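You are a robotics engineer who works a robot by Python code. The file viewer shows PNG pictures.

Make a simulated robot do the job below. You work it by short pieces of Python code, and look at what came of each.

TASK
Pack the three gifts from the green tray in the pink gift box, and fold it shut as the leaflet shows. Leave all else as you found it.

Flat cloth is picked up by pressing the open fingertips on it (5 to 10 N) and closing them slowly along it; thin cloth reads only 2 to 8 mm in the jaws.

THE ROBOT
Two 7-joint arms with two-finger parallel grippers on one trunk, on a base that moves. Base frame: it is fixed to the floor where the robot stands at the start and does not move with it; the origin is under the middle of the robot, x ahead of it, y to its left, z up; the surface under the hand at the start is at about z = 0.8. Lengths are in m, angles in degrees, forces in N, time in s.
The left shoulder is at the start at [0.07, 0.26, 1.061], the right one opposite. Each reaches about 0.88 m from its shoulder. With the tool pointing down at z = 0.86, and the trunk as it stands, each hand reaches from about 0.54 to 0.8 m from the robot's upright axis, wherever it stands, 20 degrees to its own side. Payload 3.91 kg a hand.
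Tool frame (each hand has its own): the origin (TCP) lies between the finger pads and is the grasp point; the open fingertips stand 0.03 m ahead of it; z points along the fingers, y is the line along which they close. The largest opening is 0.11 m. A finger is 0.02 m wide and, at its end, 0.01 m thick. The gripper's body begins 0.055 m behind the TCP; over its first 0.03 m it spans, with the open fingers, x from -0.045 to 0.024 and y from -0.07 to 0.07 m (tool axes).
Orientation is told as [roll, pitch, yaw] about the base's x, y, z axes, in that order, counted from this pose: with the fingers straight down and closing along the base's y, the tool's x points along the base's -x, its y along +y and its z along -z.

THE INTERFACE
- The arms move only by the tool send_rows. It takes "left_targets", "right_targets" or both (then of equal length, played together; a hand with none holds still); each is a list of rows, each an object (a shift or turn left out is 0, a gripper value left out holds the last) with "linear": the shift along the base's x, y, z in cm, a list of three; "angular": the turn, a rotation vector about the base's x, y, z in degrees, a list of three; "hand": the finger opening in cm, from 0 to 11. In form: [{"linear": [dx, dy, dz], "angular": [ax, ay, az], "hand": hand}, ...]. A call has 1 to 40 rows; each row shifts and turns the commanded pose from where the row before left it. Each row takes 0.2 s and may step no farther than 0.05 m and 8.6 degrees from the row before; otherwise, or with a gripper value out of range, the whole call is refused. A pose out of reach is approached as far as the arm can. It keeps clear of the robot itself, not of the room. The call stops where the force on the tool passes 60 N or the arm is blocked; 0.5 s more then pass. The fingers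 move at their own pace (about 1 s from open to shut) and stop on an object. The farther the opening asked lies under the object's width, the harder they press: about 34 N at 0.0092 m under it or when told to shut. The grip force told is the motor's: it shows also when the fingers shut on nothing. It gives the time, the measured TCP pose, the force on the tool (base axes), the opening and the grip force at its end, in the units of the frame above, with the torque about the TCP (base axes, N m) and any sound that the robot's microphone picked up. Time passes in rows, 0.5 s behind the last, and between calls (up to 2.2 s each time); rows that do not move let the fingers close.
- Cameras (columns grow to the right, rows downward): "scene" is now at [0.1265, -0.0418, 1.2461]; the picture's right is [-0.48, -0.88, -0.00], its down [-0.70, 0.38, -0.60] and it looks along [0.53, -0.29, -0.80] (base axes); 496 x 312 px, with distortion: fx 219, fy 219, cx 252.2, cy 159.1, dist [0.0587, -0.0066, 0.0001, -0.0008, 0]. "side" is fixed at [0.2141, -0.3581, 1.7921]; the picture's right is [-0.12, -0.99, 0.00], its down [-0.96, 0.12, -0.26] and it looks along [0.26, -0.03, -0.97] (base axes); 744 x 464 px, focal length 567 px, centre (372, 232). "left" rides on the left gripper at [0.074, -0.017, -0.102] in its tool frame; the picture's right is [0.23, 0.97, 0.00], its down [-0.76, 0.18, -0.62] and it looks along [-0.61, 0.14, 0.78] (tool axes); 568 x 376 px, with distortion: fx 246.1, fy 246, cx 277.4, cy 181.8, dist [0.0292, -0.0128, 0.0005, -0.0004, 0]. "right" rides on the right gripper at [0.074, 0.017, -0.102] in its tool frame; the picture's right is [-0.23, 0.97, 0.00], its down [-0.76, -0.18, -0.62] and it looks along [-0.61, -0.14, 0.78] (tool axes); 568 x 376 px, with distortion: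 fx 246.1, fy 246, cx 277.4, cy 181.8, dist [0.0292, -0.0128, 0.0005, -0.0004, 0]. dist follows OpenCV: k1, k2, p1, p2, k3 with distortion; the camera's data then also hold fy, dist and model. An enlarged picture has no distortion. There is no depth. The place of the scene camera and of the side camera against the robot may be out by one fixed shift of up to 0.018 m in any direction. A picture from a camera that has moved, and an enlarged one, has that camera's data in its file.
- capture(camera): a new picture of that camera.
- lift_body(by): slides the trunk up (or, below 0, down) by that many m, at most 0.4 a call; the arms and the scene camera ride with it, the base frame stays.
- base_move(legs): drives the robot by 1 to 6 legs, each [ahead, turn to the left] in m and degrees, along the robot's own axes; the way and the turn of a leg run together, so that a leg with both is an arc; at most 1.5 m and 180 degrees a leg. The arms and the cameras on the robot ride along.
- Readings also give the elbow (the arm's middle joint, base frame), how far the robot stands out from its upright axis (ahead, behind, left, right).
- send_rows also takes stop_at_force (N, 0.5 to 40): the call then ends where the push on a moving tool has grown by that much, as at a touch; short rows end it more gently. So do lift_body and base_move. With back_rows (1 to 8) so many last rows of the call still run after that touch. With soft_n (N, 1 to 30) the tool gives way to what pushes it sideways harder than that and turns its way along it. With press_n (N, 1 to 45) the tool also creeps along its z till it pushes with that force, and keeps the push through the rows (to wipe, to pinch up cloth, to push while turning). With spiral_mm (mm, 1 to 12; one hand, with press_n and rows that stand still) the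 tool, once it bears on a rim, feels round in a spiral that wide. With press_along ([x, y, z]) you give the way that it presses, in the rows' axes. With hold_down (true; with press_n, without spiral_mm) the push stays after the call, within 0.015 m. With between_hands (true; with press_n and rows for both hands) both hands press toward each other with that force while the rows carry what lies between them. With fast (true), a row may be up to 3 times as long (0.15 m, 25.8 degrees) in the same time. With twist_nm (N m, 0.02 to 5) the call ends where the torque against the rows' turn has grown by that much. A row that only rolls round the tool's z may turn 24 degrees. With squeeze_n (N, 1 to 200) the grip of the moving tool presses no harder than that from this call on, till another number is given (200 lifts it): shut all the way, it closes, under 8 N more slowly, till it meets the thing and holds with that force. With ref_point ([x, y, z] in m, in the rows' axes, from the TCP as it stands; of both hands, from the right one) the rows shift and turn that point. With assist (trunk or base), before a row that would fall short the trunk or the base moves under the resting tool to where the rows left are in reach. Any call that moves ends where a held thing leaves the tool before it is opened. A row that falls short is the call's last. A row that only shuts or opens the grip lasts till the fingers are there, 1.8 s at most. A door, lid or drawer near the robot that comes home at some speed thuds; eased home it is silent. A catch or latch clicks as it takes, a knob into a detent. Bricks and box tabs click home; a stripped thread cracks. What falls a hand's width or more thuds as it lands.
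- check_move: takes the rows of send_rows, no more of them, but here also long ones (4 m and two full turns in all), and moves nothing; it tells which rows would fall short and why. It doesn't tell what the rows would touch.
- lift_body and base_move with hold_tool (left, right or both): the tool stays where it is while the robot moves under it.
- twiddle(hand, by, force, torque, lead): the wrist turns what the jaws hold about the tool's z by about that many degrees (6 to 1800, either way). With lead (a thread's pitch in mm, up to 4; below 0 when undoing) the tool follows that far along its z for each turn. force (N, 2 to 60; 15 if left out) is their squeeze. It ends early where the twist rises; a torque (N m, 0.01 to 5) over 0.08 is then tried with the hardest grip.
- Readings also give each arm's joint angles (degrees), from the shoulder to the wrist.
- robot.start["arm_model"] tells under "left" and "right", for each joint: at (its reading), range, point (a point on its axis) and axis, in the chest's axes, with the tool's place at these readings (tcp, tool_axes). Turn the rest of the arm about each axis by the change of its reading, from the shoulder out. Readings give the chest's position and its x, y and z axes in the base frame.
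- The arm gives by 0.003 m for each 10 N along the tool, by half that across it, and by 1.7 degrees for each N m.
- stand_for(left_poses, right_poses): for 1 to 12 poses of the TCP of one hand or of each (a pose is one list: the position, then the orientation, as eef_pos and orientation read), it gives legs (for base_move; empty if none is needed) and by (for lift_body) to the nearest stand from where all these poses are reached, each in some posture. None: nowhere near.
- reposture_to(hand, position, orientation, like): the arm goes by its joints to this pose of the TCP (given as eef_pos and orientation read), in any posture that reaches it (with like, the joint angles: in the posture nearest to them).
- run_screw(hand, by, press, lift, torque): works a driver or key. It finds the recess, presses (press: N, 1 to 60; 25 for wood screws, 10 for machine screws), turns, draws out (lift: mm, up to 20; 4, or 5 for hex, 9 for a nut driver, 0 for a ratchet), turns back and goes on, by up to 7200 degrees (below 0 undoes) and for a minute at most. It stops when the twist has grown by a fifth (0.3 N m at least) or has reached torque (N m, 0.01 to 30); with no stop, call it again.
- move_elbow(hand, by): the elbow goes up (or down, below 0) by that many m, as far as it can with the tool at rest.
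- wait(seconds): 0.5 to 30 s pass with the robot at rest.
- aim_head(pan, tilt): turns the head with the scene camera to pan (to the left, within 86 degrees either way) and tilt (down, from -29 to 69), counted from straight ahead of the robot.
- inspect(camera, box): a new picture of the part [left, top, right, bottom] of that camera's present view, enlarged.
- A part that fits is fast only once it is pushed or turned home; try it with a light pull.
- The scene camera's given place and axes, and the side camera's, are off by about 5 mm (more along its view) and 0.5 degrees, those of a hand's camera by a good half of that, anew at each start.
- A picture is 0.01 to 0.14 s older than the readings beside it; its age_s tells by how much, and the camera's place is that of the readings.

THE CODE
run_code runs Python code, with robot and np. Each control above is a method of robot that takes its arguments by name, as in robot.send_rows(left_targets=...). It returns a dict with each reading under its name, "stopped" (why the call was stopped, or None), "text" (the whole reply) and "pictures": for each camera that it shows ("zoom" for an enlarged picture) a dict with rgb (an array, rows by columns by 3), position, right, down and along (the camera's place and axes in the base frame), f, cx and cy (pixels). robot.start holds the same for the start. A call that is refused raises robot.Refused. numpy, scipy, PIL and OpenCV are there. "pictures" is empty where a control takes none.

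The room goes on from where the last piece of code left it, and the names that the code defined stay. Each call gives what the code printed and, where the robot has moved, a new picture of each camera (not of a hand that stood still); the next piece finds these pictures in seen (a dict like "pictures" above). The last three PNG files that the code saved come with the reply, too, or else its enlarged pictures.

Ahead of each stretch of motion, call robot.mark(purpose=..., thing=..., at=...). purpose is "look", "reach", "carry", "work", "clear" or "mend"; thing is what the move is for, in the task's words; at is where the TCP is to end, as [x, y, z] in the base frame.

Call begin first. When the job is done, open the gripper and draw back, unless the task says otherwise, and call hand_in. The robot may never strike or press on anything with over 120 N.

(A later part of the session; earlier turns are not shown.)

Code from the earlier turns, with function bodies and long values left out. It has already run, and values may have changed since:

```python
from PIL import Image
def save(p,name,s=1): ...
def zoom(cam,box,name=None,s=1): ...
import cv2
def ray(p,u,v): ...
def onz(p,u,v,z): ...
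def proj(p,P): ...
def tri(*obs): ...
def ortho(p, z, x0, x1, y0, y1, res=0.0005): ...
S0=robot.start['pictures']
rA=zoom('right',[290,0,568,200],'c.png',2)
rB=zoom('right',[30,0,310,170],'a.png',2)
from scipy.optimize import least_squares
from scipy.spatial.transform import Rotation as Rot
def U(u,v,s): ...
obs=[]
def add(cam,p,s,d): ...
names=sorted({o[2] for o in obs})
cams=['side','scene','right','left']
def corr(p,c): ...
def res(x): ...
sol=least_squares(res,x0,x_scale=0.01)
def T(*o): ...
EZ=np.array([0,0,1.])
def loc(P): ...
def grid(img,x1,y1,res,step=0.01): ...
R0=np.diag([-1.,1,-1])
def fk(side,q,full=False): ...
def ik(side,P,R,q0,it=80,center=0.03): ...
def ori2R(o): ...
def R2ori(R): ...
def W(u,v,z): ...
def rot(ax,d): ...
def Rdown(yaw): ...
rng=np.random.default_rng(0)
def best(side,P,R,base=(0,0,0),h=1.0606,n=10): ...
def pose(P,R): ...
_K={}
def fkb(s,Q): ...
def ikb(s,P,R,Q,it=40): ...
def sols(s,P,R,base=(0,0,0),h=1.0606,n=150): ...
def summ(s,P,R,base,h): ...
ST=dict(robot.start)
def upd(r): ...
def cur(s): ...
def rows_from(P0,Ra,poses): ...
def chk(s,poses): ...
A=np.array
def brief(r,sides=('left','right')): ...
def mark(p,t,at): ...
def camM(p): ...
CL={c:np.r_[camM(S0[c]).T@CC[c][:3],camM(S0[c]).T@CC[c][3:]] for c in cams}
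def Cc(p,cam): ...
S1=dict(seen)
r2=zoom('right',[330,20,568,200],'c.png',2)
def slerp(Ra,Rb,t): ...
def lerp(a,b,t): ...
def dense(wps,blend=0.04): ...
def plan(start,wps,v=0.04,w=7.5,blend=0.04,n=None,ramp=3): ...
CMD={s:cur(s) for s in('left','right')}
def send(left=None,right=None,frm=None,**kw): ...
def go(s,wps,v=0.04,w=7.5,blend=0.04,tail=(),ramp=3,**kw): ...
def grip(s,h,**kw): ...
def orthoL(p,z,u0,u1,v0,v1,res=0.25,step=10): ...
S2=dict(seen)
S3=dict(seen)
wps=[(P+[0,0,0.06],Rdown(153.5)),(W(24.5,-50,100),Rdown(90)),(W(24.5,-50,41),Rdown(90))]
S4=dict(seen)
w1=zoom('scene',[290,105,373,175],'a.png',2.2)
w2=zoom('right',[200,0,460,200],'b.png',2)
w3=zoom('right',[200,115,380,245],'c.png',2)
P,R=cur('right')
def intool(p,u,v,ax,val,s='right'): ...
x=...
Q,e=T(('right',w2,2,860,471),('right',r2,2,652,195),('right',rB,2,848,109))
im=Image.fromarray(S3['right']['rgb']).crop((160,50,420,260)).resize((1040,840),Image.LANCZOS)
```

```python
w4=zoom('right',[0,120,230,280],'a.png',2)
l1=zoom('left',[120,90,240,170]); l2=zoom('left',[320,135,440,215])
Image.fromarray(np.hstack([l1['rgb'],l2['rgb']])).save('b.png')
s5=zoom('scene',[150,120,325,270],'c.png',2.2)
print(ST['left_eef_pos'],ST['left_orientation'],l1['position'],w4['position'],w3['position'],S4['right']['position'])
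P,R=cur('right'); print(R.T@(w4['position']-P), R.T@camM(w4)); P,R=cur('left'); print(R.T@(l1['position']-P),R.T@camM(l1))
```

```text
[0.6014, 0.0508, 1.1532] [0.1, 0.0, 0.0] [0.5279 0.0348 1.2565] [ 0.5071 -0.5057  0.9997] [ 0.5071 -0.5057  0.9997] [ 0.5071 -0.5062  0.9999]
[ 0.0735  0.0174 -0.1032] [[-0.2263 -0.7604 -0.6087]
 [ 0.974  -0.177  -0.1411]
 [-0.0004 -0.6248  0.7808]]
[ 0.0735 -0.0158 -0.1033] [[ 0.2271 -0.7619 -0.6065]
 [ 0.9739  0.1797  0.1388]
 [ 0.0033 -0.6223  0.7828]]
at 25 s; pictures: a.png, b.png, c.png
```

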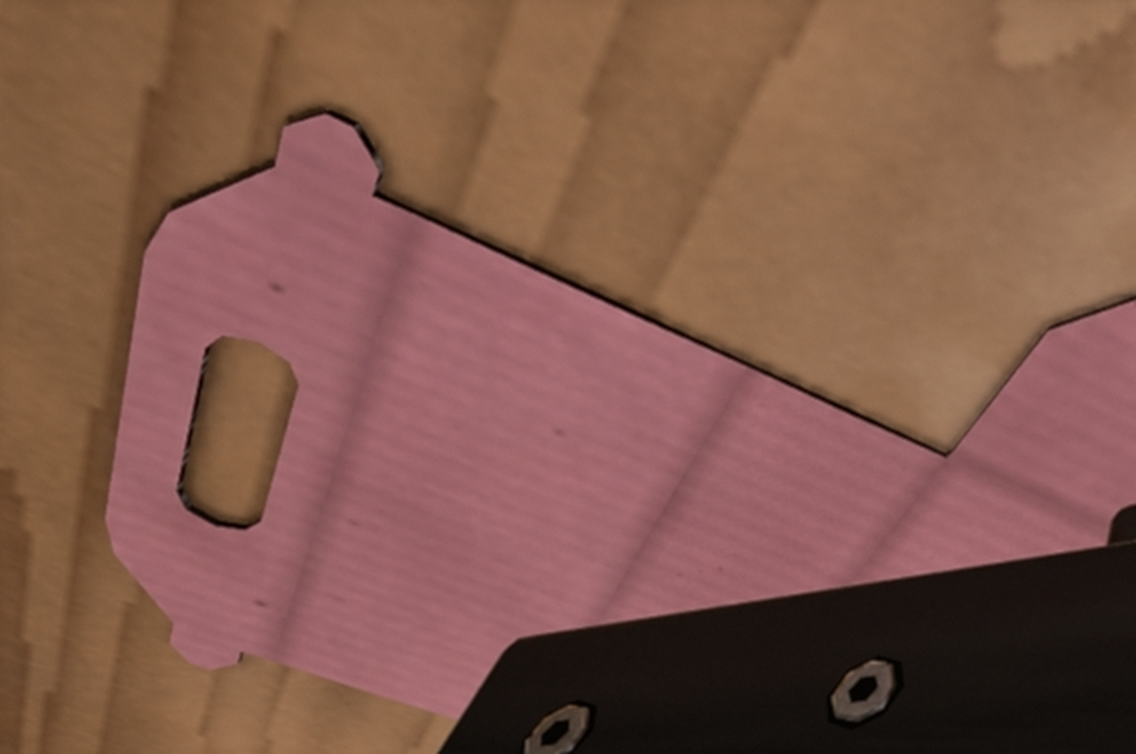

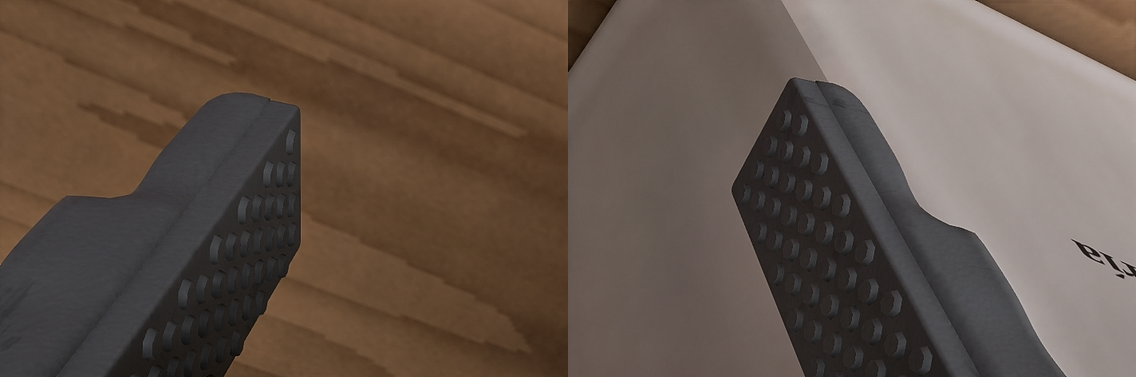

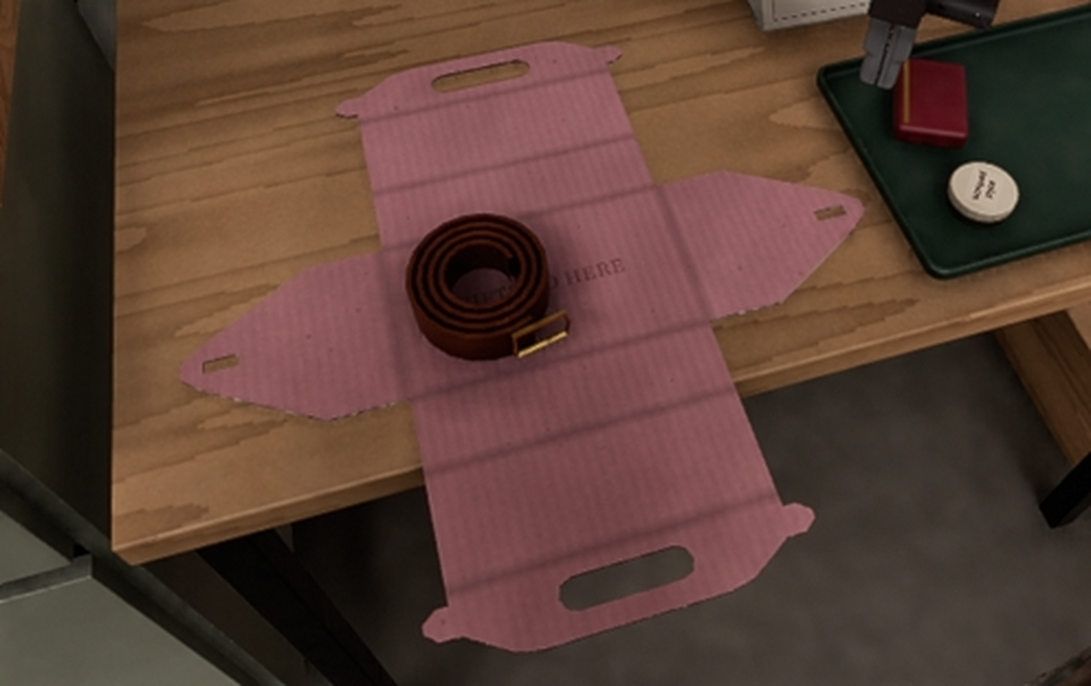

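```python
add('right',w4,2,dict(eFR=(375,195),tFR=(275,165),hFR=(145,252),hFL=(105,518),eFL=(241,652),tFL=(173,624),bFR=(947,456),sFR=(1048,328)))
add('right',r2,2,dict(gNR=(810,357),gFR=(779,393),RoN=(855,377),RiN=(921,401),RiF=(895,429),RoF=(829,405),sFR=(869,636),bFR=(999,677)))
add('scene',s5,2.2,dict(bFL=(380,252),bFR=(652,185),bNL=(411,401),bNR=(711,321),sFL=(303,271),sNL=(329,420),sFR=(721,168),sNR=(784,301),eNL=(446,604),eNR=(785,506),eFL=(358,116),eFR=(607,63)))
def toolcam(p,s):
    P,R=cur(s); q=dict(p); q['position']=A([0.074,0.017 if s=='right' else -0.017,-0.102])
    M=MT[s]
    for i,k in enumerate(('right','down','along')): q[k]=M[:,i]
    return q
MT={'right':R0.T@camM(S0['right']),'left':R0.T@camM(S0['left'])}
Mr=A([[-0.2272,-0.7613,-0.6073],[0.9738,-0.1776,-0.1417],[0,-0.6236,0.7817]]); MT={'right':Mr,'left':np.diag([1,-1,1])@Mr@np.diag([-1,1,1])}
fobs=[('right',toolcam(rA,'right'),(10,56.4,30),U(396,428,2)),('right',toolcam(rA,'right'),(-10,56.4,30),U(395,541,2)),
('right',toolcam(rB,'right'),(10,-56.4,30),U(652,651,2)),('right',toolcam(w3,'right'),(10,-1.6,30),U(487,114,2)),('right',toolcam(w3,'right'),(10,1.6,30),U(520,105,2)),
('left',toolcam(l1,'left'),(10,-56.4,30),(299,108)),('left',toolcam(l1,'left'),(-10,-56.4,30),(300,246)),('left',toolcam(l2,'left'),(10,56.4,30),(224,78)),('left',toolcam(l2,'left'),(-10,56.4,30),(163,191))]
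def corrL(p,c): M=camM(p); return corr(p,np.r_[M@c[:3],M@c[3:]])
views=sorted({(o[0],tuple(np.round(o[1]['position'],2))) for o in obs})
nP=len(names)
def res2(x):
    z=x[0]; C={c:x[1+6*i:7+6*i] for i,c in enumerate(cams)}; P=x[25:25+2*nP].reshape(-1,2); fo=x[25+2*nP:28+2*nP]; V=x[28+2*nP:].reshape(-1,6); r=[]
    for cam,p,k,u,v in obs:
        q=corrL(p,C[cam]+V[views.index((cam,tuple(np.round(p['position'],2))))]); r+=list((proj(q,[*P[names.index(k)],z])[0]-[u,v])/0.8)
    for cam,p,X,uv in fobs: r+=list((proj(corrL(p,C[cam]),A(X)/1000+fo)[0]-uv)/(p['f']*0.0004/0.15))
    for c in cams:
        s=(0.009,0.5) if c in('side','scene') else (0.003,0.3)
        r+=list(C[c][:3]/s[0])+list(np.degrees(C[c][3:])/s[1])
    r+=list(fo/[0.002,0.0002,0.0015])+list((V[:,:3]/0.0006).ravel())+list((np.degrees(V[:,3:])/0.08).ravel())
    return np.array(r)
x1=np.r_[0.8,np.concatenate([CL[c] for c in cams]),x[25:] if hasattr(x,'__len__') else sol.x[25:],0,0,0,np.zeros(6*len(views))]
sol2=least_squares(res2,x1,x_scale=0.01); xx=sol2.x
print('z',xx[0],'rms',np.sqrt(np.mean(sol2.fun**2)),'fo',xx[25+2*nP:28+2*nP])
CL2={c:xx[1+6*i:7+6*i] for i,c in enumerate(cams)}
for c in cams: print(c,CL2[c][:3],np.degrees(CL2[c][3:]))
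print(xx[28+2*nP:].reshape(-1,6))
PT2={n:xx[25:25+2*nP].reshape(-1,2)[i] for i,n in enumerate(names)}
c2=np.mean([PT2[k] for k in('bFL','bFR','bNL','bNR')],0); e2=(PT2['gFL']+PT2['gNL']-PT2['gFR']-PT2['gNR']); print(c2,np.degrees(np.arctan2(-e2[0],e2[1])),np.linalg.norm(e2)/4,loc([*c2,xx[0]]))
```

```text
z 0.8030552650794718 rms 0.5502903596333779 fo [-0.0007 -0.0001  0.0005]
side [ 0.0056 -0.0034  0.0082] [-0.2043 -0.1203 -0.1312]
scene [-0.0027 -0.0016  0.0095] [ 0.6115 -0.3143 -0.1337]
right [-0.0025 -0.0007 -0.003 ] [ 0.3618 -0.1683  0.1102]
left [ 0.0003 -0.0009 -0.0032] [ 0.0577 -0.0871 -0.0686]
[[-0.0001  0.     -0.0001  0.0001 -0.0002 -0.0002]
 [-0.0006 -0.0004  0.0004  0.0001 -0.0006 -0.0012]
 [-0.     -0.0002 -0.0004  0.0004 -0.0006  0.001 ]
 [-0.0006  0.0006  0.0001 -0.0002 -0.0001  0.0004]
 [-0.0001 -0.     -0.0001  0.0002 -0.0006 -0.0008]
 [ 0.0001  0.      0.0002  0.0001  0.0005  0.0007]
 [ 0.     -0.      0.     -0.0001 -0.0001 -0.0001]]
[ 0.472  -0.1694] -12.013133975960509 0.23513672514953368 [-3.1 -2.1  4.6]
at 25 s; pictures: none, as the robot has not moved
```

```python
CL=CL2; C0=A([*c2,xx[0]-0.0015]); YAW=-12.0; BX=rot(EZ,YAW); EX,EY=BX[:,0].copy(),BX[:,1].copy()
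a,e1=T(('right',w2,2,523,373),('scene',w1,2.2,405,404)); b,e2_=T(('right',w2,2,373,4),('scene',w1,2.2,403,274)); print(a,b,e1,e2_)
pf,e=T(('right',w2,2,860,471),('right',r2,2,652,195),('right',rB,2,848,109)); print('perf',pf,e)
q=Cc(w2,'right'); zt=0.5*(a[2]+b[2])
s0=onz(q,*U(523,373,2),zt); s1=onz(q,*U(373,4,2),zt); d=(s1-s0)/np.linalg.norm(s1-s0); n=A([d[1],-d[0],0])
print('dir',np.degrees(np.arctan2(d[1],d[0])),[round(1000*(onz(q,*U(*uv,2),zt-0.003)-s0)@n,1) for uv in((490,376),(335,20),(754,262),(696,5))],[round(1000*(onz(q,*U(*uv,2),zt-0.002)-s0)@d,1) for uv in((530,391),(745,286))])
WAL=s0+d*0.0325+n*0.0195; WAL[2]=0.8385; psiW=np.degrees(np.arctan2(d[1],d[0]))-YAW+180; print(WAL,psiW)
CMD['right']=cur('right'); CMD['left']=cur('left')
class Halt(Exception): pass
def send(left=None,right=None,ok=False,**kw):
    a={}; new={}
    for s,p in(('left',left),('right',right)):
        if p is not None: a[s+'_targets']=rows_from(*CMD[s],p); new[s]=p[-1][:2]
    r=brief(robot.send_rows(**a,**kw),list(new))
    for s in new:
        print('  err',s,np.round(1000*BX.T@(cur(s)[0]-new[s][0]),1),np.round(BX.T@Rot.from_matrix(cur(s)[1]@new[s][1].T).as_rotvec(degrees=True),1))
        CMD[s]=cur(s) if r['stopped'] else new[s]
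    if r['stopped'] and not ok: raise Halt(r['stopped'])
    return r
def go(s,wps,v=0.04,w=7.5,blend=0.04,tail=(),ramp=3,**kw):
    p=plan(CMD[s],wps,v,w,blend,ramp=ramp); p+=[p[-1][:2]+(h,) for h in tail]
    print('rows',len(p)); return send(**{s:p},**kw)
mark('mend','red case (gift)',WAL)
go('right',[(WAL+[0,0,0.058],Rdown(psiW),7.2),(WAL,Rdown(psiW),7.2)],v=0.02,w=4,blend=0.02,tail=[7.2,0],squeeze_n=25)
```

```text
[ 0.4582 -0.4606  0.8239] [ 0.5085 -0.5002  0.8225] [0.00020091515149491616, 0.00020091515149508682] [0.00047221916521948806, 0.0004722191652192342]
perf [ 0.3835 -0.4701  0.8225] [0.0019360214437544219, 0.001596948397587182, 0.0005938607544221309]
dir -38.470445223749756 [np.float64(-6.0), np.float64(-6.4), np.float64(44.7), np.float64(45.1)] [np.float64(-4.7), np.float64(-3.9)]
[ 0.4712 -0.496   0.8385] 153.52955477625025
rows 11
t 28.7 stopped: None | chest z 1.2078 {}
  right [ 0.4727 -0.4973  0.8388] loc [  68.8 -320.5   37.2] z [-0.002  0.003 -1.   ] y [-0.445 -0.896 -0.002] w 0.0511 grip 20.3 
     F(uvz) [0.3 0.7 0.7] M [-0.04 -0.04  0.  ] q [93.4, 61.3, -117.9, 93.1, -65.0, 0.5, -20.2]
  >> left_mean force: [0.09, -0.03, -0.13]
  >> right_mean force: [0.01, 0.0, 0.18]
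  >> right joints allow a turn about the tool's z of: [190.0, -160.0]
  err right [ 1.7 -0.9  0.3] [0.2 0.1 0.1]
at 29 s; pictures: scene, right, side
```

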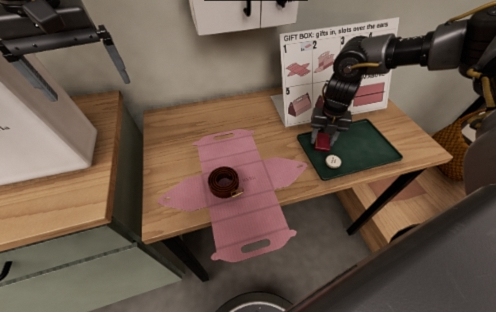

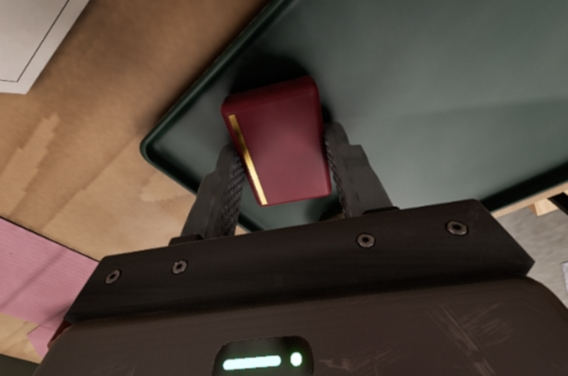

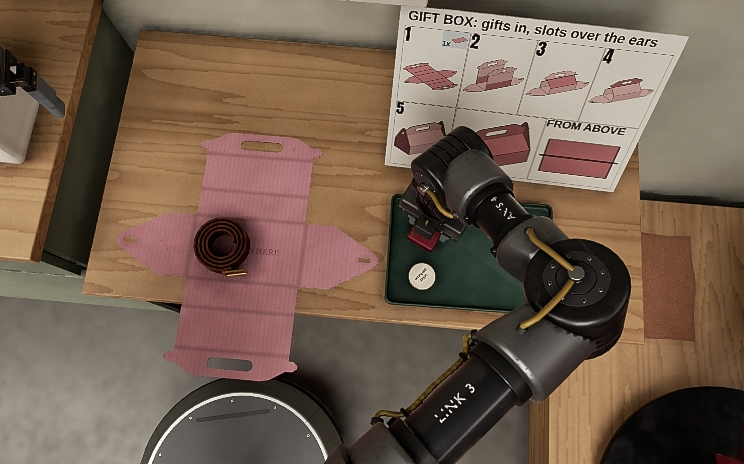

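```python
mark('carry','red case (gift)',W(24.5,-50,35))
go('right',[(WAL+[0,0,0.03],Rdown(psiW))],v=0.009)
```

```text
rows 6
t 30.3 stopped: None | chest z 1.2083 {}
  right [ 0.4721 -0.4967  0.8684] loc [  68.1 -320.1   66.8] z [-0.002  0.003 -1.   ] y [-0.445 -0.896 -0.002] w 0.0511 grip 19.7 
     F(uvz) [ 0.2  0.1 -0.3] M [ 0.01 -0.02 -0.02] q [98.2, 62.1, -118.8, 95.3, -68.2, 2.1, -19.0]
  >> right joints allow a turn about the tool's z of: [190.0, -160.0]
  err right [ 1.  -0.5 -0.1] [0.2 0.1 0.1]
at 30 s; pictures: scene, right, side
```

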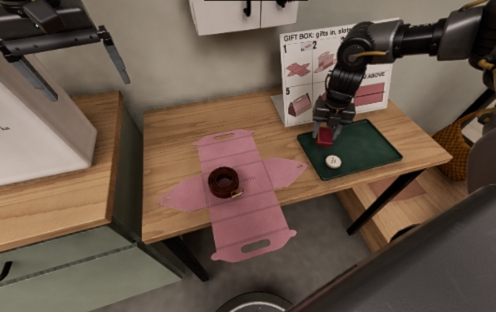

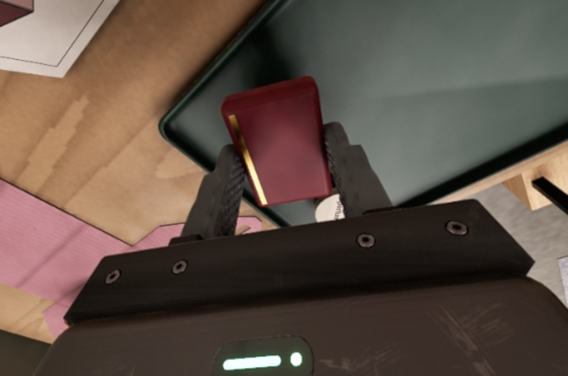

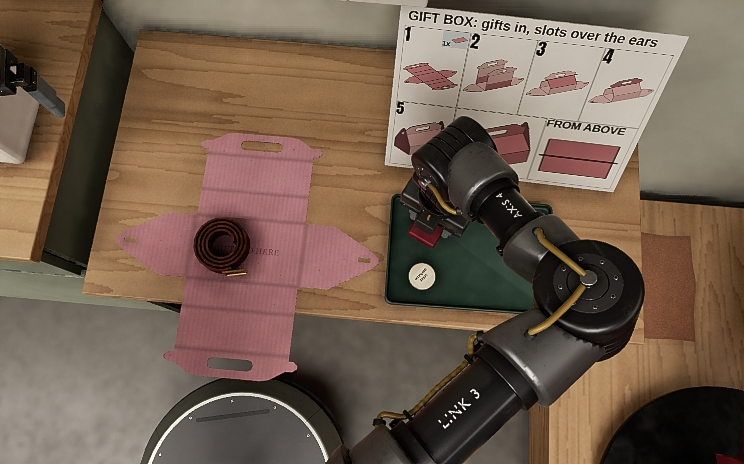

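```python
CMD['right']=(CMD['right'][0]+BX@A([1.2,-0.6,0])/1000,CMD['right'][1])
wps=[(W(64,-300,88),Rdown(psiW-4)),(W(24.5,-51,88),Rdown(90)),(W(24.5,-51,40),Rdown(90))]
go('right',wps,v=0.035,blend=0.03)
go('right',[(W(24.5,-51,31),Rdown(90))],v=0.003,ramp=0,stop_at_force=2.5,ok=True)
```

```text
rows 13
t 33.4 stopped: None | chest z 1.21 {}
  right [ 0.4843 -0.2245  0.8418] loc [ 23.5 -51.3  40.2] z [-0.002 -0.003 -1.   ] y [-1.     0.     0.002] w 0.0511 grip 20.5 
     F(uvz) [-0.   1.1  0.4] M [ 0.   -0.02  0.01] q [88.9, 30.7, -110.9, 105.1, -69.5, -6.3, 85.5]
  >> right joints allow a turn about the tool's z of: [90.0, -260.0]
  err right [-1.  -0.3  0.2] [-0.2  0.1 -0. ]
rows 4
t 34.7 stopped: stopped in row 4 (right hand): the force on the tool changed by as much as was asked; the commanded pose now lies on the row's line, as far along as the tool got | chest z 1.21 {}
  right [ 0.4845 -0.225   0.8372] loc [ 23.8 -51.7  35.6] z [-0.002 -0.002 -1.   ] y [-1.     0.     0.002] w 0.0511 grip 20.3 
     F(uvz) [-0.5  0.9 -0.5] M [ 0.05 -0.03  0.01] q [88.4, 30.7, -110.9, 104.6, -69.2, -6.7, 85.0]
  >> right joints allow a turn about the tool's z of: [90.0, -260.0]
  >> stopped in row 4 (right hand): the force on the tool changed by as much as was asked; the commanded pose now lies on the row's line, as far along as the tool got
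  err right [-0.7 -0.7  4.6] [-0.1  0.1 -0. ]
at 35 s; pictures: scene, right, side
```

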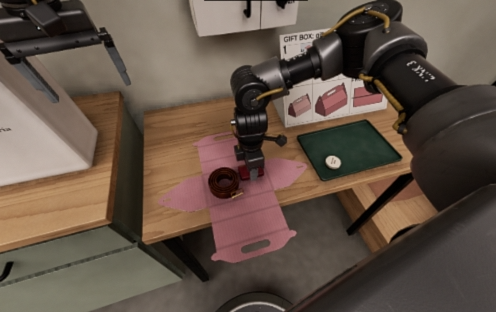

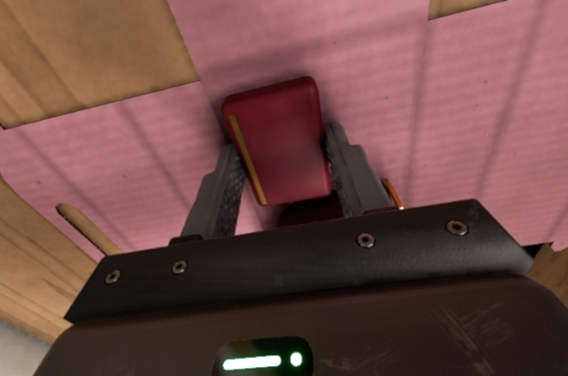

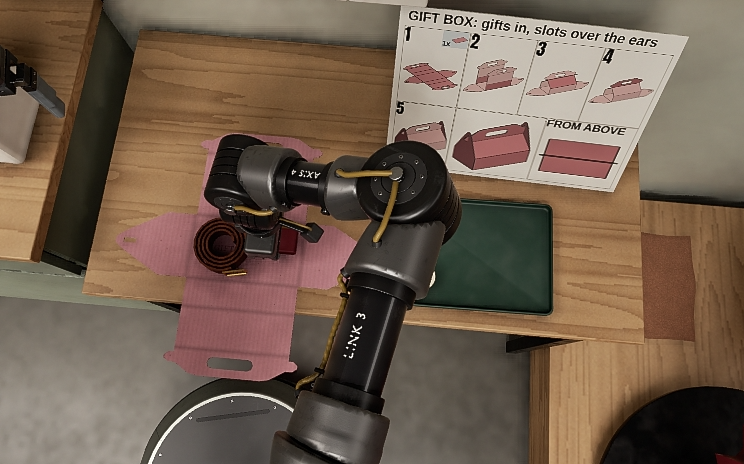

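```python
S5=dict(seen)
q=Cc(seen['right'],'right'); print([loc(onz(q,*uv,0.803)) for uv in((199,81),(428,20),(3,129))])
mark('clear','red case (gift)',W(24.5,-51,85))
grip('right',6.8)
PERF=A([0.3838,-0.470,0.8385])
mark('reach','solid perfume (gift)',PERF)
go('right',[(W(24,-51.5,92),Rdown(90),6.8),(PERF+[0,0,0.055],Rdown(150),6.8),(PERF,Rdown(150),6.8)],v=0.04,blend=0.03,tail=[6.8,0],squeeze_n=25)
```

```text
[array([ 58.6, -98.3,   1.4]), array([-58. , -98.7,   1.4]), array([185.9, -99.2,   1.4])]
t 35.2 stopped: None | chest z 1.21 {}
  right [ 0.4835 -0.223   0.8373] loc [ 22.4 -50.   35.7] z [-0.002 -0.002 -1.   ] y [-1.     0.     0.002] w 0.0684 grip 0.1 
     F(uvz) [ 0.  -0.7  0. ] M [ 0.02  0.   -0.03] q [88.3, 30.7, -110.9, 104.8, -69.2, -6.8, 85.2]
  >> left_mean force: [-0.31, 0.1, 0.05]
  >> right_mean force: [-0.24, 0.24, 0.14]
  >> right joints allow a turn about the tool's z of: [90.0, -260.0]
rows 15
t 39.8 stopped: None | chest z 1.2103 {}
  right [ 0.3844 -0.4678  0.8392] loc [ -23.7 -310.    37.6] z [-0.003  0.006 -1.   ] y [-0.497 -0.868 -0.003] w 0.0438 grip 20.5 
     F(uvz) [-0.3  0.8  0.8] M [ 0.01 -0.03  0.  ] q [95.8, 69.7, -122.6, 114.0, -64.0, -8.5, -6.6]
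  >> left_mean force: [-0.04, 0.13, -0.04]
  >> right_mean force: [-0.17, 0.06, 0.18]
  >> right joints allow a turn about the tool's z of: [180.0, -160.0]
  err right [0.1 2.3 0.7] [0.3 0.2 0.2]
at 40 s; pictures: scene, right, side
```

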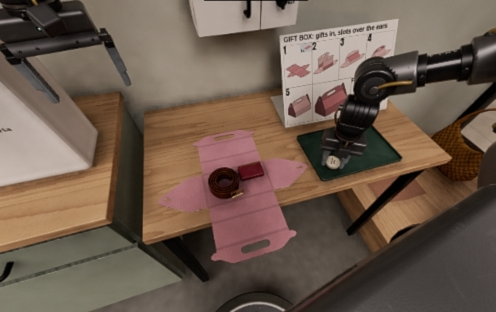

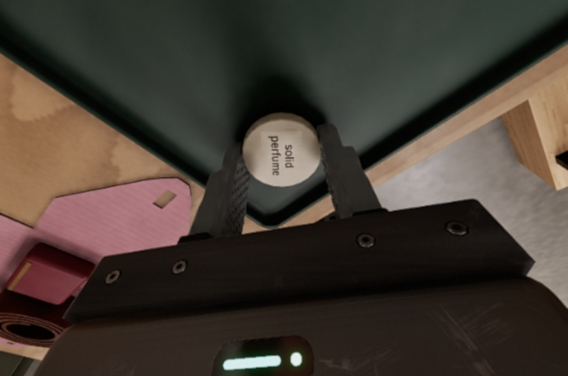

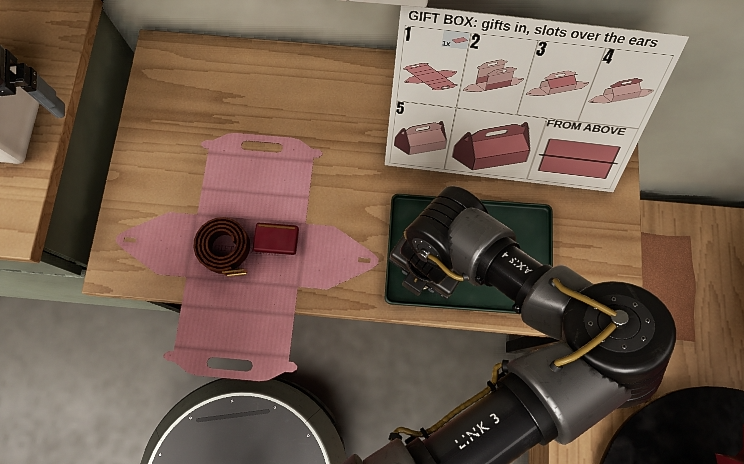

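```python
def camtcp(p,s):
    R=camM(p)@MT[s].T; u,_,vt=np.linalg.svd(R); R=u@vt
    return A(p['position'])-R@A([0.074,0.017 if s=='right' else -0.017,-0.102]),R
for S in(S1,S2,S3,S5,seen): print(loc(camtcp(S['right'],'right')[0]))
z=Cc(zoom('side',[180,205,320,295]),'side')
Image.fromarray(orthoL(z,19,-70,70,-110,110)).save('a.png')
P,R=camtcp(seen['right'],'right'); print(np.round(1000*R.T@(onz(Cc(seen['right'],'right'),282,155,0.8228)-P),1), loc(PERF))
```

```text
[  41.9 -449.   145.1]
[ 1.9 46.  49.9]
[  68.  -317.5   33.9]
[ 23.1 -50.6  37. ]
[ -23.7 -311.9   38.3]
[ 2.8  0.2 17. ] [ -23.8 -312.3   36.9]
at 40 s; pictures: a.png
```

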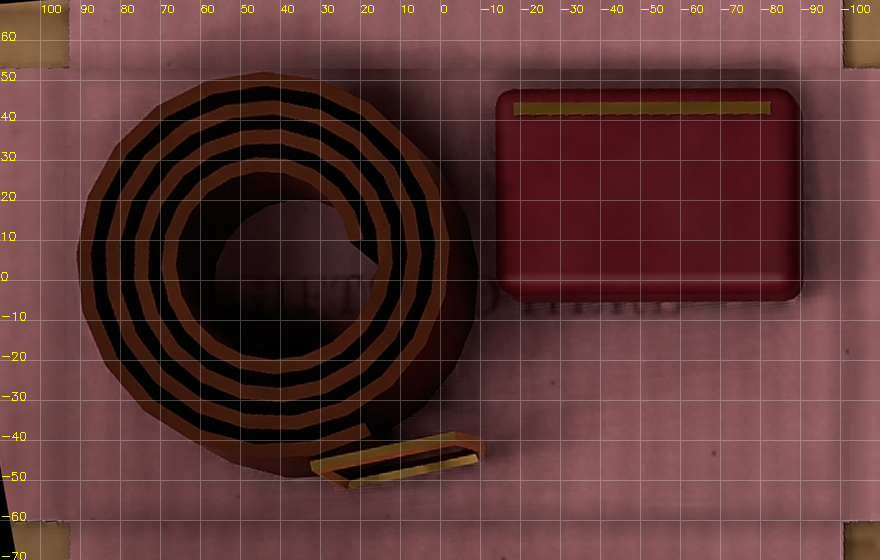

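```python
mark('carry','solid perfume (gift)',W(-30.6,-58,35))
wps=[(PERF+[0,0,0.05],Rdown(150)),(W(-30.6,-58,88),Rdown(180)),(W(-30.6,-58,40),Rdown(180))]
go('right',wps,v=0.03,blend=0.025)
go('right',[(W(-30.6,-58,31),Rdown(180))],v=0.003,ramp=0,stop_at_force=2.5,ok=True)
```

```text
rows 14
t 43.1 stopped: None | chest z 1.2127 {}
  right [ 0.4304 -0.2173  0.8396] loc [-30.7 -55.5  38. ] z [-0.003  0.    -1.   ] y [-0.002 -1.     0.   ] w 0.0438 grip 20.7 
     F(uvz) [-1.  -0.3 -0.2] M [-0.02  0.04  0.03] q [90.6, 30.9, -115.7, 117.1, -66.8, -10.6, 6.0]
  >> right joints allow a turn about the tool's z of: [160.0, -180.0]
  err right [-0.1  2.5 -2. ] [ 0.   0.2 -0.1]
rows 4
t 44.4 stopped: stopped in row 4 (right hand): the force on the tool changed by as much as was asked; the commanded pose now lies on the row's line, as far along as the tool got | chest z 1.2126 {}
  right [ 0.4305 -0.2172  0.8367] loc [-30.7 -55.3  35.1] z [-0.003  0.    -1.   ] y [-0.002 -1.     0.   ] w 0.0438 grip 20.3 
     F(uvz) [-0.6 -0.7 -0.2] M [-0.04 -0.07  0.  ] q [90.0, 30.9, -115.8, 116.6, -66.6, -11.0, 5.5]
  >> right joints allow a turn about the tool's z of: [170.0, -180.0]
  >> stopped in row 4 (right hand): the force on the tool changed by as much as was asked; the commanded pose now lies on the row's line, as far along as the tool got
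  err right [-0.1  2.7  4.1] [ 0.   0.2 -0.1]
at 44 s; pictures: scene, right, side
```

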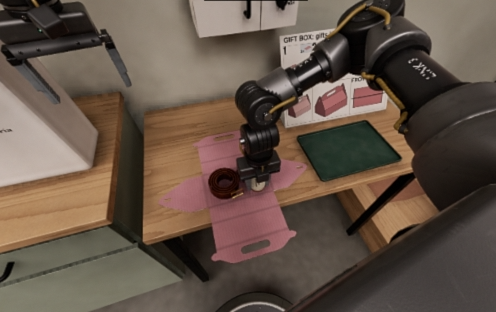

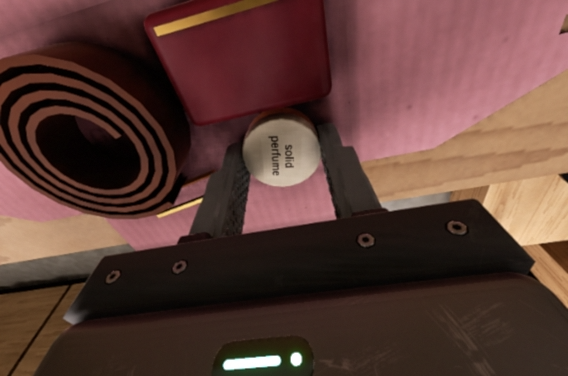

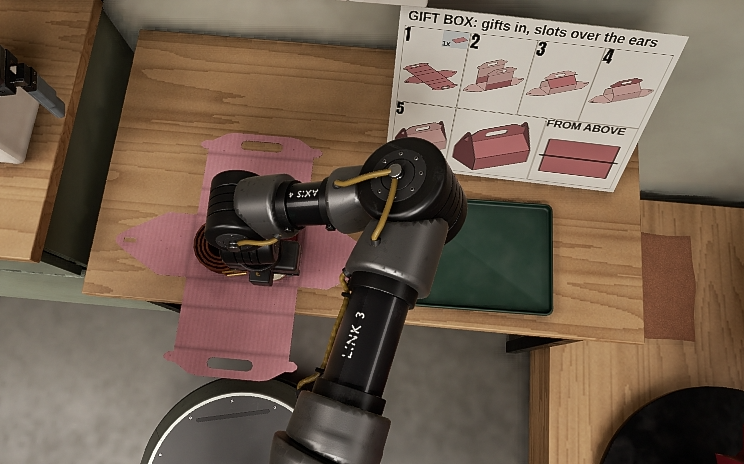

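```python
print('white box near corner',loc(onz(Cc(S2['scene'],'scene'),90,166,0.892)))
def track(s,poses,q0,h,verbose=True,every=1):
    # follow a path, keeping off the joint limits
    rg=_K[s][7]; q=A(q0,float); out=[]
    for p in poses:
        seeds=np.vstack([q,q+rng.normal(0,4,(24,7))]); seeds=np.clip(seeds,rg[:,0],rg[:,1])
        Q,e,m,pts=ikb(s,p[0]-A([0,0,h]),p[1],seeds,15)
        i=np.argmax(np.minimum(m,25)-1e4*np.maximum(e-3e-4,0)-0.05*np.abs(Q-q).sum(1)); q=Q[i]; out.append((q,e[i],m[i],pts[i]+[0,0,h]))
    if verbose:
        for i,(q,e,m,pts) in enumerate(out):
            if i%every==0 or i==len(out)-1: print(i,loc(poses[i][0]),'e%.4f m%d'%(e,m),np.round(q),'elb',np.round(loc(pts[3])),'wr',np.round(loc(pts[4])))
    return out
def wing(al,be,ga,s=37.5):
    # point s up the handle of the far wing (u,z) and the handle's angle
    a=np.radians([al,al+be,al+be+ga]); L=A([50,70.6,s])
    return 58+L@np.cos(a),0.75+L@np.sin(a),al+be+ga
def tip(P,R,d=0.03): return (P-R[:,2]*d,R)
def farpose(al,be,ga,v=-10):
    u,z,ph=wing(al,be,ga); R=rot(EY,-ph)@Rdown(90); return tip(W(u,v,z),R,0.02925)
path=[farpose(a,a*0.2,-a*0.65) for a in np.linspace(0,110,12)]
for h in(1.21,1.15):
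    print(h); o=track('right',plan(cur('right'),[(W(-30,-58,95),Rdown(180)),(W(216,-10,70),Rdown(90))])+path,ST['right_joint angles'],h,every=2)
    RH=rot(EX,-22)@Rdown(-30)
    o=track('left',plan(cur('left'),[tip(W(-10,135,70),RH),tip(W(-10,135,5),RH)]),ST['left_joint angles'],h,every=4)
```

```text
white box near corner [106.6 375.6  90.4]
1.21
0 [-30.5 -55.8  46.2] e0.0000 m19 [  94.   30. -119.  118.  -64.   -9.    7.] elb [  -6. -264.  417.] wr [-18. -54. 313.]
2 [-15.8 -55.   88.7] e0.0000 m23 [ 103.   29. -123.  119.  -61.   -2.   13.] elb [ -10. -259.  470.] wr [-12. -54. 356.]
4 [ 23.8 -47.5  89.5] e0.0000 m23 [ 103.   28. -124.  110.  -60.    2.   21.] elb [  -8. -250.  470.] wr [ 21. -48. 357.]
6 [ 63.4 -39.8  85.5] e0.0000 m23 [ 102.   26. -123.  100.  -61.    6.   29.] elb [  -4. -237.  463.] wr [ 56. -39. 353.]
8 [102.9 -32.1  81.5] e0.0000 m23 [ 100.   23. -123.   89.  -61.   10.   37.] elb [  -0. -217.  454.] wr [ 90. -29. 348.]
10 [142.5 -24.3  77.5] e0.0000 m23 [  98.   19. -124.   76.  -61.   15.   44.] elb [   3. -191.  444.] wr [124. -18. 342.]
12 [182.1 -16.6  73.4] e0.0000 m21 [  96.   13. -125.   61.  -62.   21.   50.] elb [   4. -156.  427.] wr [158.  -4. 336.]
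14 [210.3 -11.1  70.6] e0.0000 m19 [  93.    8. -127.   45.  -64.   27.   53.] elb [   2. -119.  407.] wr [182.   9. 330.]
16 [216.1 -10.   30. ] e0.0000 m19 [  86.    4. -127.   32.  -64.   28.   49.] elb [ -6. -93. 363.] wr [188.  14. 288.]
18 [200.7 -10.   82.4] e0.0000 m24 [  96.   16. -122.   68.  -59.    6.   67.] elb [   4. -174.  432.] wr [142.  -7. 343.]
20 [167.4 -10.  126.5] e0.0000 m24 [ 103.   21. -122.   91.  -59.  -10.   81.] elb [  -3. -208.  476.] wr [ 80. -12. 378.]
22 [120.3 -10.  156.2] e0.0000 m21 [ 109.   20. -125.  111.  -63.  -25.  100.] elb [ -11. -205.  512.] wr [  6.  -4. 392.]
24 [ 66.  -10.  167.3] e0.0000 m12 [ 114.    8. -134.  127.  -71.  -39.  130.] elb [ -21. -131.  540.] wr [-81.  22. 373.]
26 [ 11.6 -10.  158.6] e0.0682 m0 [ 111.  -23. -147.  139.  -84.  -46.  172.] elb [-87.  56. 506.] wr [-207.   58.  305.]
27 [-13.3 -10.  147.2] e0.1196 m0 [ 106.  -23. -147.  144.  -84.  -50.  172.] elb [-81.  58. 481.] wr [-225.   42.  297.]
0 [ 76.8 239.  342.4] e0.0000 m8 [ 124.   -5. -122.   62.  -75.   46.  152.] elb [-157.  346.  603.] wr [ 32. 208. 587.]
4 [ 36.7 196.2 229.5] e0.0000 m18 [ 110.    6. -107.   86.  -65.   22.  153.] elb [-133.  424.  527.] wr [ -1. 235. 487.]
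8 [ -7.3 149.1  96.1] e0.0000 m31 [  92.    9. -107.   93.  -52.    8.  135.] elb [-119.  444.  413.] wr [-18. 244. 346.]
11 [-10.  146.2  32.8] e0.0000 m31 [  84.    8. -108.   88.  -51.    3.  127.] elb [-120.  439.  358.] wr [-14. 245. 281.]
1.15
0 [-30.5 -55.8  46.2] e0.0000 m17 [ 102.   31. -117.  123.  -67.   -2.   11.] elb [ -12. -270.  406.] wr [-27. -55. 314.]
2 [-15.8 -55.   88.7] e0.0000 m20 [ 111.   30. -122.  123.  -63.    5.   16.] elb [ -24. -267.  458.] wr [-22. -56. 356.]
4 [ 23.8 -47.5  89.5] e0.0000 m22 [ 112.   28. -124.  113.  -61.    9.   24.] elb [ -22. -255.  462.] wr [ 12. -48. 356.]
6 [ 63.4 -39.8  85.5] e0.0000 m22 [ 110.   26. -124.  103.  -61.   12.   31.] elb [ -16. -240.  454.] wr [ 47. -39. 351.]
8 [102.9 -32.1  81.5] e0.0000 m22 [ 108.   23. -125.   92.  -62.   16.   39.] elb [ -10. -220.  444.] wr [ 82. -29. 346.]
10 [142.5 -24.3  77.5] e0.0000 m21 [ 106.   19. -125.   80.  -63.   20.   46.] elb [  -4. -195.  430.] wr [118. -17. 340.]
12 [182.1 -16.6  73.4] e0.0000 m20 [ 103.   14. -127.   65.  -64.   25.   53.] elb [  -1. -161.  414.] wr [152.  -3. 334.]
14 [210.3 -11.1  70.6] e0.0000 m18 [ 100.    9. -128.   51.  -66.   30.   55.] elb [  -0. -127.  394.] wr [178.  10. 328.]
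16 [216.1 -10.   30. ] e0.0000 m18 [  94.    7. -128.   44.  -65.   30.   54.] elb [   0. -113.  358.] wr [185.  12. 287.]
18 [200.7 -10.   82.4] e0.0000 m22 [ 104.   16. -124.   72.  -61.   11.   69.] elb [  -2. -177.  420.] wr [136.  -5. 341.]
20 [167.4 -10.  126.5] e0.0000 m23 [ 112.   21. -124.   94.  -61.   -3.   84.] elb [ -15. -209.  466.] wr [ 72. -10. 376.]
22 [120.3 -10.  156.2] e0.0000 m21 [ 118.   20. -126.  113.  -63.  -17.  101.] elb [ -30. -208.  504.] wr [ -4.  -6. 390.]
24 [ 66.  -10.  167.3] e0.0000 m14 [ 123.   10. -132.  130.  -69.  -31.  127.] elb [ -46. -148.  537.] wr [-89.  14. 374.]
26 [ 11.6 -10.  158.6] e0.0138 m0 [ 124.  -20. -147.  143.  -77.  -42.  172.] elb [-108.   33.  524.] wr [-190.   42.  305.]
27 [-13.3 -10.  147.2] e0.0650 m0 [ 117.  -23. -147.  144.  -84.  -43.  172.] elb [-100.   53.  483.] wr [-208.   46.  275.]
0 [ 76.8 239.  342.4] e0.0000 m2 [ 129.  -11. -129.   51.  -81.   58.  141.] elb [-172.  307.  564.] wr [ 32. 192. 574.]
4 [ 36.7 196.2 229.5] e0.0000 m18 [ 117.    6. -109.   85.  -65.   30.  154.] elb [-150.  416.  514.] wr [-10. 231. 483.]
8 [ -7.3 149.1  96.1] e0.0000 m30 [  99.   10. -106.   96.  -54.   13.  139.] elb [-123.  448.  400.] wr [-25. 243. 345.]
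11 [-10.  146.2  32.8] e0.0000 m30 [  91.    9. -106.   93.  -53.    7.  133.] elb [-119.  446.  345.] wr [-19. 244. 281.]
at 44 s; pictures: none, as the robot has not moved
```

```python
CMD['right']=(W(-30.6,-57.5,35.5),Rdown(180))
mark('clear','solid perfume (gift)',W(-30.6,-58,90))
grip('right',5.6)
RH=rot(EX,-20)@Rdown(-90)
CMD['left']=(A([0.601,0.0512,ST['left_eef_pos'][2]]),R0); print(ST['left_eef_pos'])
wl=[tip(W(0,132,90),RH)+(6,),tip(W(0,132,18),RH)+(6,)]
wr=[(W(-30.6,-57.5,100),Rdown(180),5.6),(W(216,-8,95),Rdown(90),2.0),(W(216,-8,48),Rdown(90),2.0)]
n=max(len(plan(CMD['left'],wl)),len(plan(CMD['right'],wr,blend=0.025)))
pl=plan(CMD['left'],wl,n=n); pr=plan(CMD['right'],wr,blend=0.025,n=n)
def chk2(left=None,right=None):
    a={s+'_targets':rows_from(*CMD[s],p) for s,p in(('left',left),('right',right)) if p is not None}
    t=robot.check_move(**a)['text']; print(t); return t.startswith('every row')
if chk2(pl,pr):
    mark('reach','far handle of the gift box',W(216,-8,30))
    send(left=pl,right=pr)
```

```text
t 45.2 stopped: None | chest z 1.2127 {}
  right [ 0.4306 -0.2173  0.8365] loc [-30.5 -55.4  34.9] z [-0.003  0.    -1.   ] y [-0.002 -1.     0.   ] w 0.0557 grip 0.0 
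     F(uvz) [-0.4  0.1 -0.1] M [ 0.04  0.01 -0.01] q [90.0, 30.9, -115.8, 116.6, -66.5, -11.0, 5.4]
  >> left_mean force: [-0.11, 0.13, 0.12]
  >> right_mean force: [-0.32, 0.04, 0.34]
  >> right joints allow a turn about the tool's z of: [170.0, -180.0]
[0.6008, 0.0512, 1.1536]
every row is in reach
t 49.3 stopped: None | chest z 1.2067 {}
  left [ 0.5006 -0.0317  0.8471] loc [ -0.7 140.7  45.5] z [-0.002 -0.344 -0.939] y [ 1.     0.002 -0.003] w 0.0598 grip 0.0 
     F(uvz) [-0.8  0.2 -0.6] M [0.02 0.02 0.03] q [96.4, 1.3, -126.3, 88.4, -34.2, 11.9, 78.9]
  right [ 0.6812 -0.2212  0.8494] loc [215.4  -7.1  47.8] z [ 0.  0. -1.] y [-1.    -0.003  0.   ] w 0.0198 grip 0.0 
     F(uvz) [0.1 1.4 1. ] M [0.   0.   0.02] q [87.0, 4.5, -120.1, 32.2, -70.0, 23.5, 44.5]
  >> left joints allow a turn about the tool's z of: [260.0, -110.0]
  >> right joints allow a turn about the tool's z of: [140.0, -240.0]
  err left [-0.7 -1.6 -0.6] [-0.1  0.2  0.1]
  err right [-0.6  0.9 -0.2] [0.  0.  0.2]
at 49 s; pictures: scene, right, left, side
```

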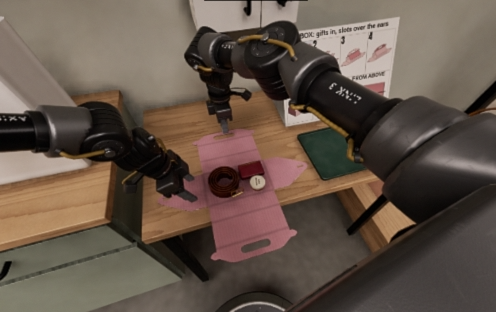

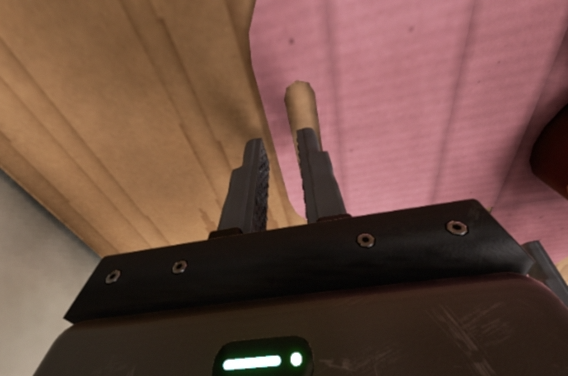

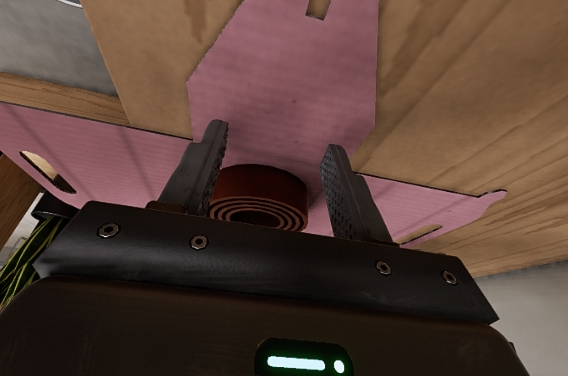

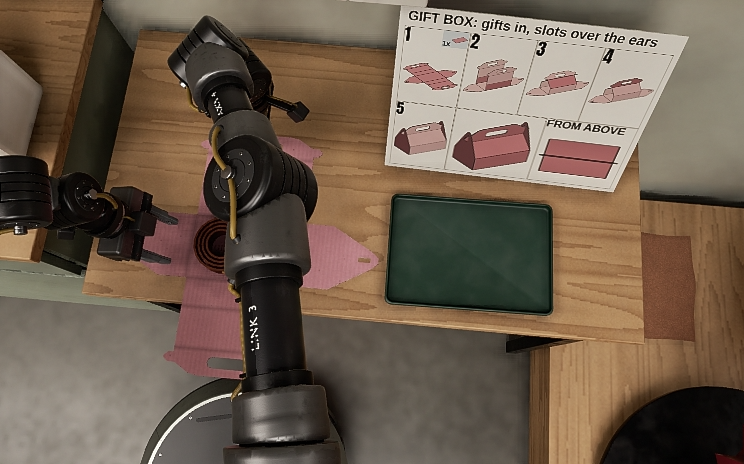

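```python
S6=dict(seen)
z=zoom('right',[210,60,390,190]); q=Cc(z,'right'); P,R=camtcp(z,'right'); print(loc(P))
im=cv2.resize(z['rgb'],None,fx=2,fy=2,interpolation=cv2.INTER_CUBIC)
for sg in(1,-1):
    pts=[P+R@A([x,sg*y,30])/1000 for x,y in((-10,10),(10,10),(10,21.5),(-10,21.5))]
    cv2.polylines(im,[np.int32(proj(q,pts)*2+0.5)],True,(255,255,0),1)
    pts=[A([p[0],p[1],0.803]) for p in pts]
    cv2.polylines(im,[np.int32(proj(q,pts)*2+0.5)],True,(0,255,0),1)
Image.fromarray(im).save('a.png')
zoom('scene',[180,110,310,215],'b.png',2)
```

```text
[214.1  -5.7  48.8]
at 49 s; pictures: a.png, b.png
```

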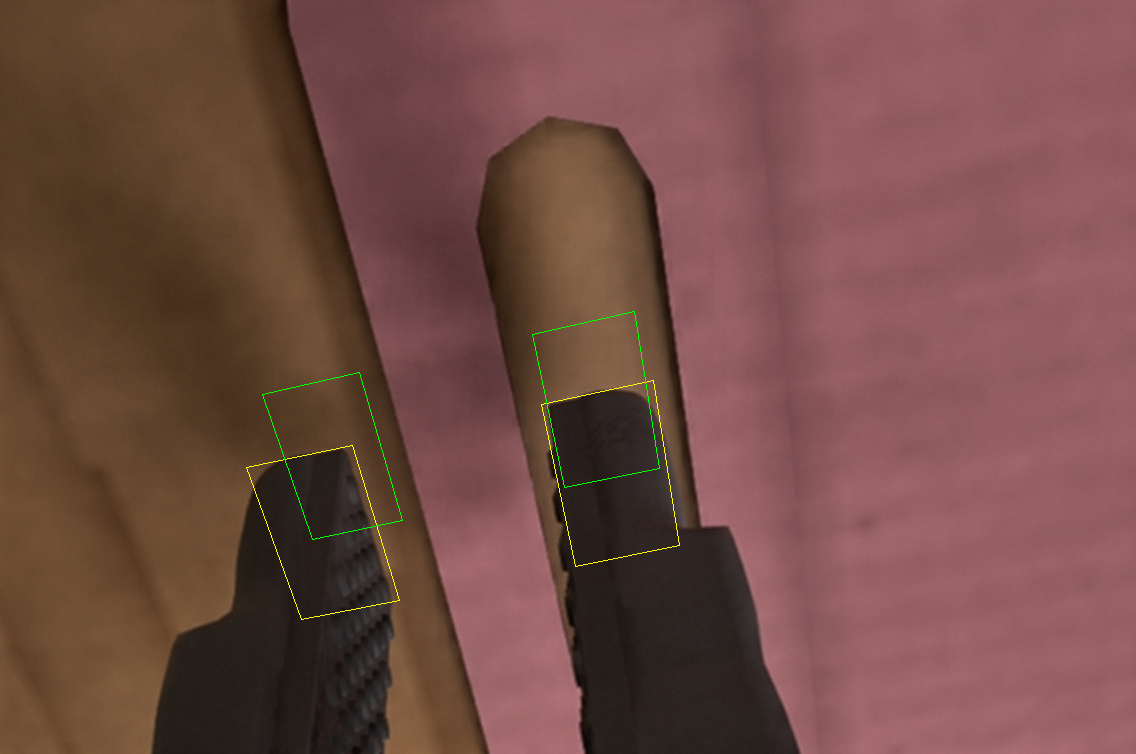

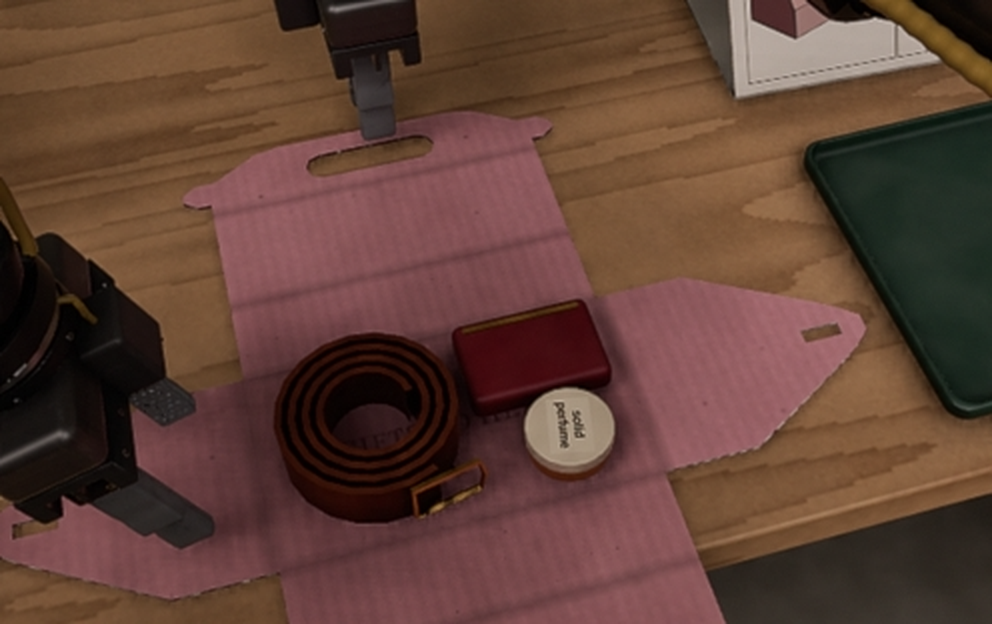

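```python
mark('work','hold the gift box down',tip(W(0,132,5),RH)[0])
go('left',[tip(W(0,132,1),RH)],v=0.005,ramp=0,stop_at_force=3,ok=True)
r=brief(robot.send_rows(left_targets=[{},{},{}],press_n=8,press_along=[0,0,-1],hold_down=True),['left']); CMD['left']=cur('left')
mark('reach','far handle of the gift box',W(216,-8,30))
go('right',[(W(216.7,-8,26),Rdown(90))],v=0.005,ramp=0,stop_at_force=3,ok=True)
```

```text
rows 4
t 50.9 stopped: stopped in row 4 (left hand): the force on the tool changed by as much as was asked; the commanded pose now lies on the row's line, as far along as the tool got | chest z 1.2066 {}
  left [ 0.5033 -0.0298  0.8329] loc [  1.6 143.1  31.3] z [-0.002 -0.342 -0.94 ] y [ 1.     0.002 -0.003] w 0.0598 grip 0.0 
     F(uvz) [ 0.4 -0.5  0.1] M [ 0.   -0.02  0.01] q [94.7, 1.1, -126.8, 87.1, -33.9, 11.4, 77.8]
  >> left joints allow a turn about the tool's z of: [260.0, -110.0]
  >> stopped in row 4 (left hand): the force on the tool changed by as much as was asked; the commanded pose now lies on the row's line, as far along as the tool got
  err left [1.6 0.8 2.2] [-0.   0.2  0.1]
t 51.6 stopped: None | chest z 1.2072 {}
  left [ 0.5032 -0.0298  0.8327] loc [  1.5 143.1  31.1] z [ 0.001 -0.344 -0.939] y [1.    0.003 0.   ] w 0.0601 grip 0.3 
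     F(uvz) [-0.3  0.   6.9] M [0.03 0.03 0.02] q [94.6, 1.1, -126.8, 86.9, -33.8, 11.4, 77.7]
  >> left_mean force: [-0.38, 0.25, 4.78]
  >> left_still pressing with: 8
  >> right_mean force: [0.0, 0.14, 0.01]
  >> left joints allow a turn about the tool's z of: [260.0, -110.0]
rows 5
t 53.5 stopped: stopped in row 5 (right hand): the force on the tool changed by as much as was asked; the commanded pose now lies on the row's line, as far along as the tool got | chest z 1.2071 {}
  right [ 0.6819 -0.22    0.8308] loc [215.8  -5.8  29.2] z [ 0.003  0.002 -1.   ] y [-1.    -0.003 -0.003] w 0.0198 grip 0.1 
     F(uvz) [ 0.  -0.7 -0.2] M [0.01 0.   0.03] q [84.7, 2.6, -122.5, 27.9, -68.1, 25.7, 43.8]
  >> left_still pressing with: 8
  >> right joints allow a turn about the tool's z of: [140.0, -240.0]
  >> stopped in row 5 (right hand): the force on the tool changed by as much as was asked; the commanded pose now lies on the row's line, as far along as the tool got
  err right [-0.9  2.2  3.2] [ 0.1 -0.2  0.2]
at 53 s; pictures: scene, right, left, side
```

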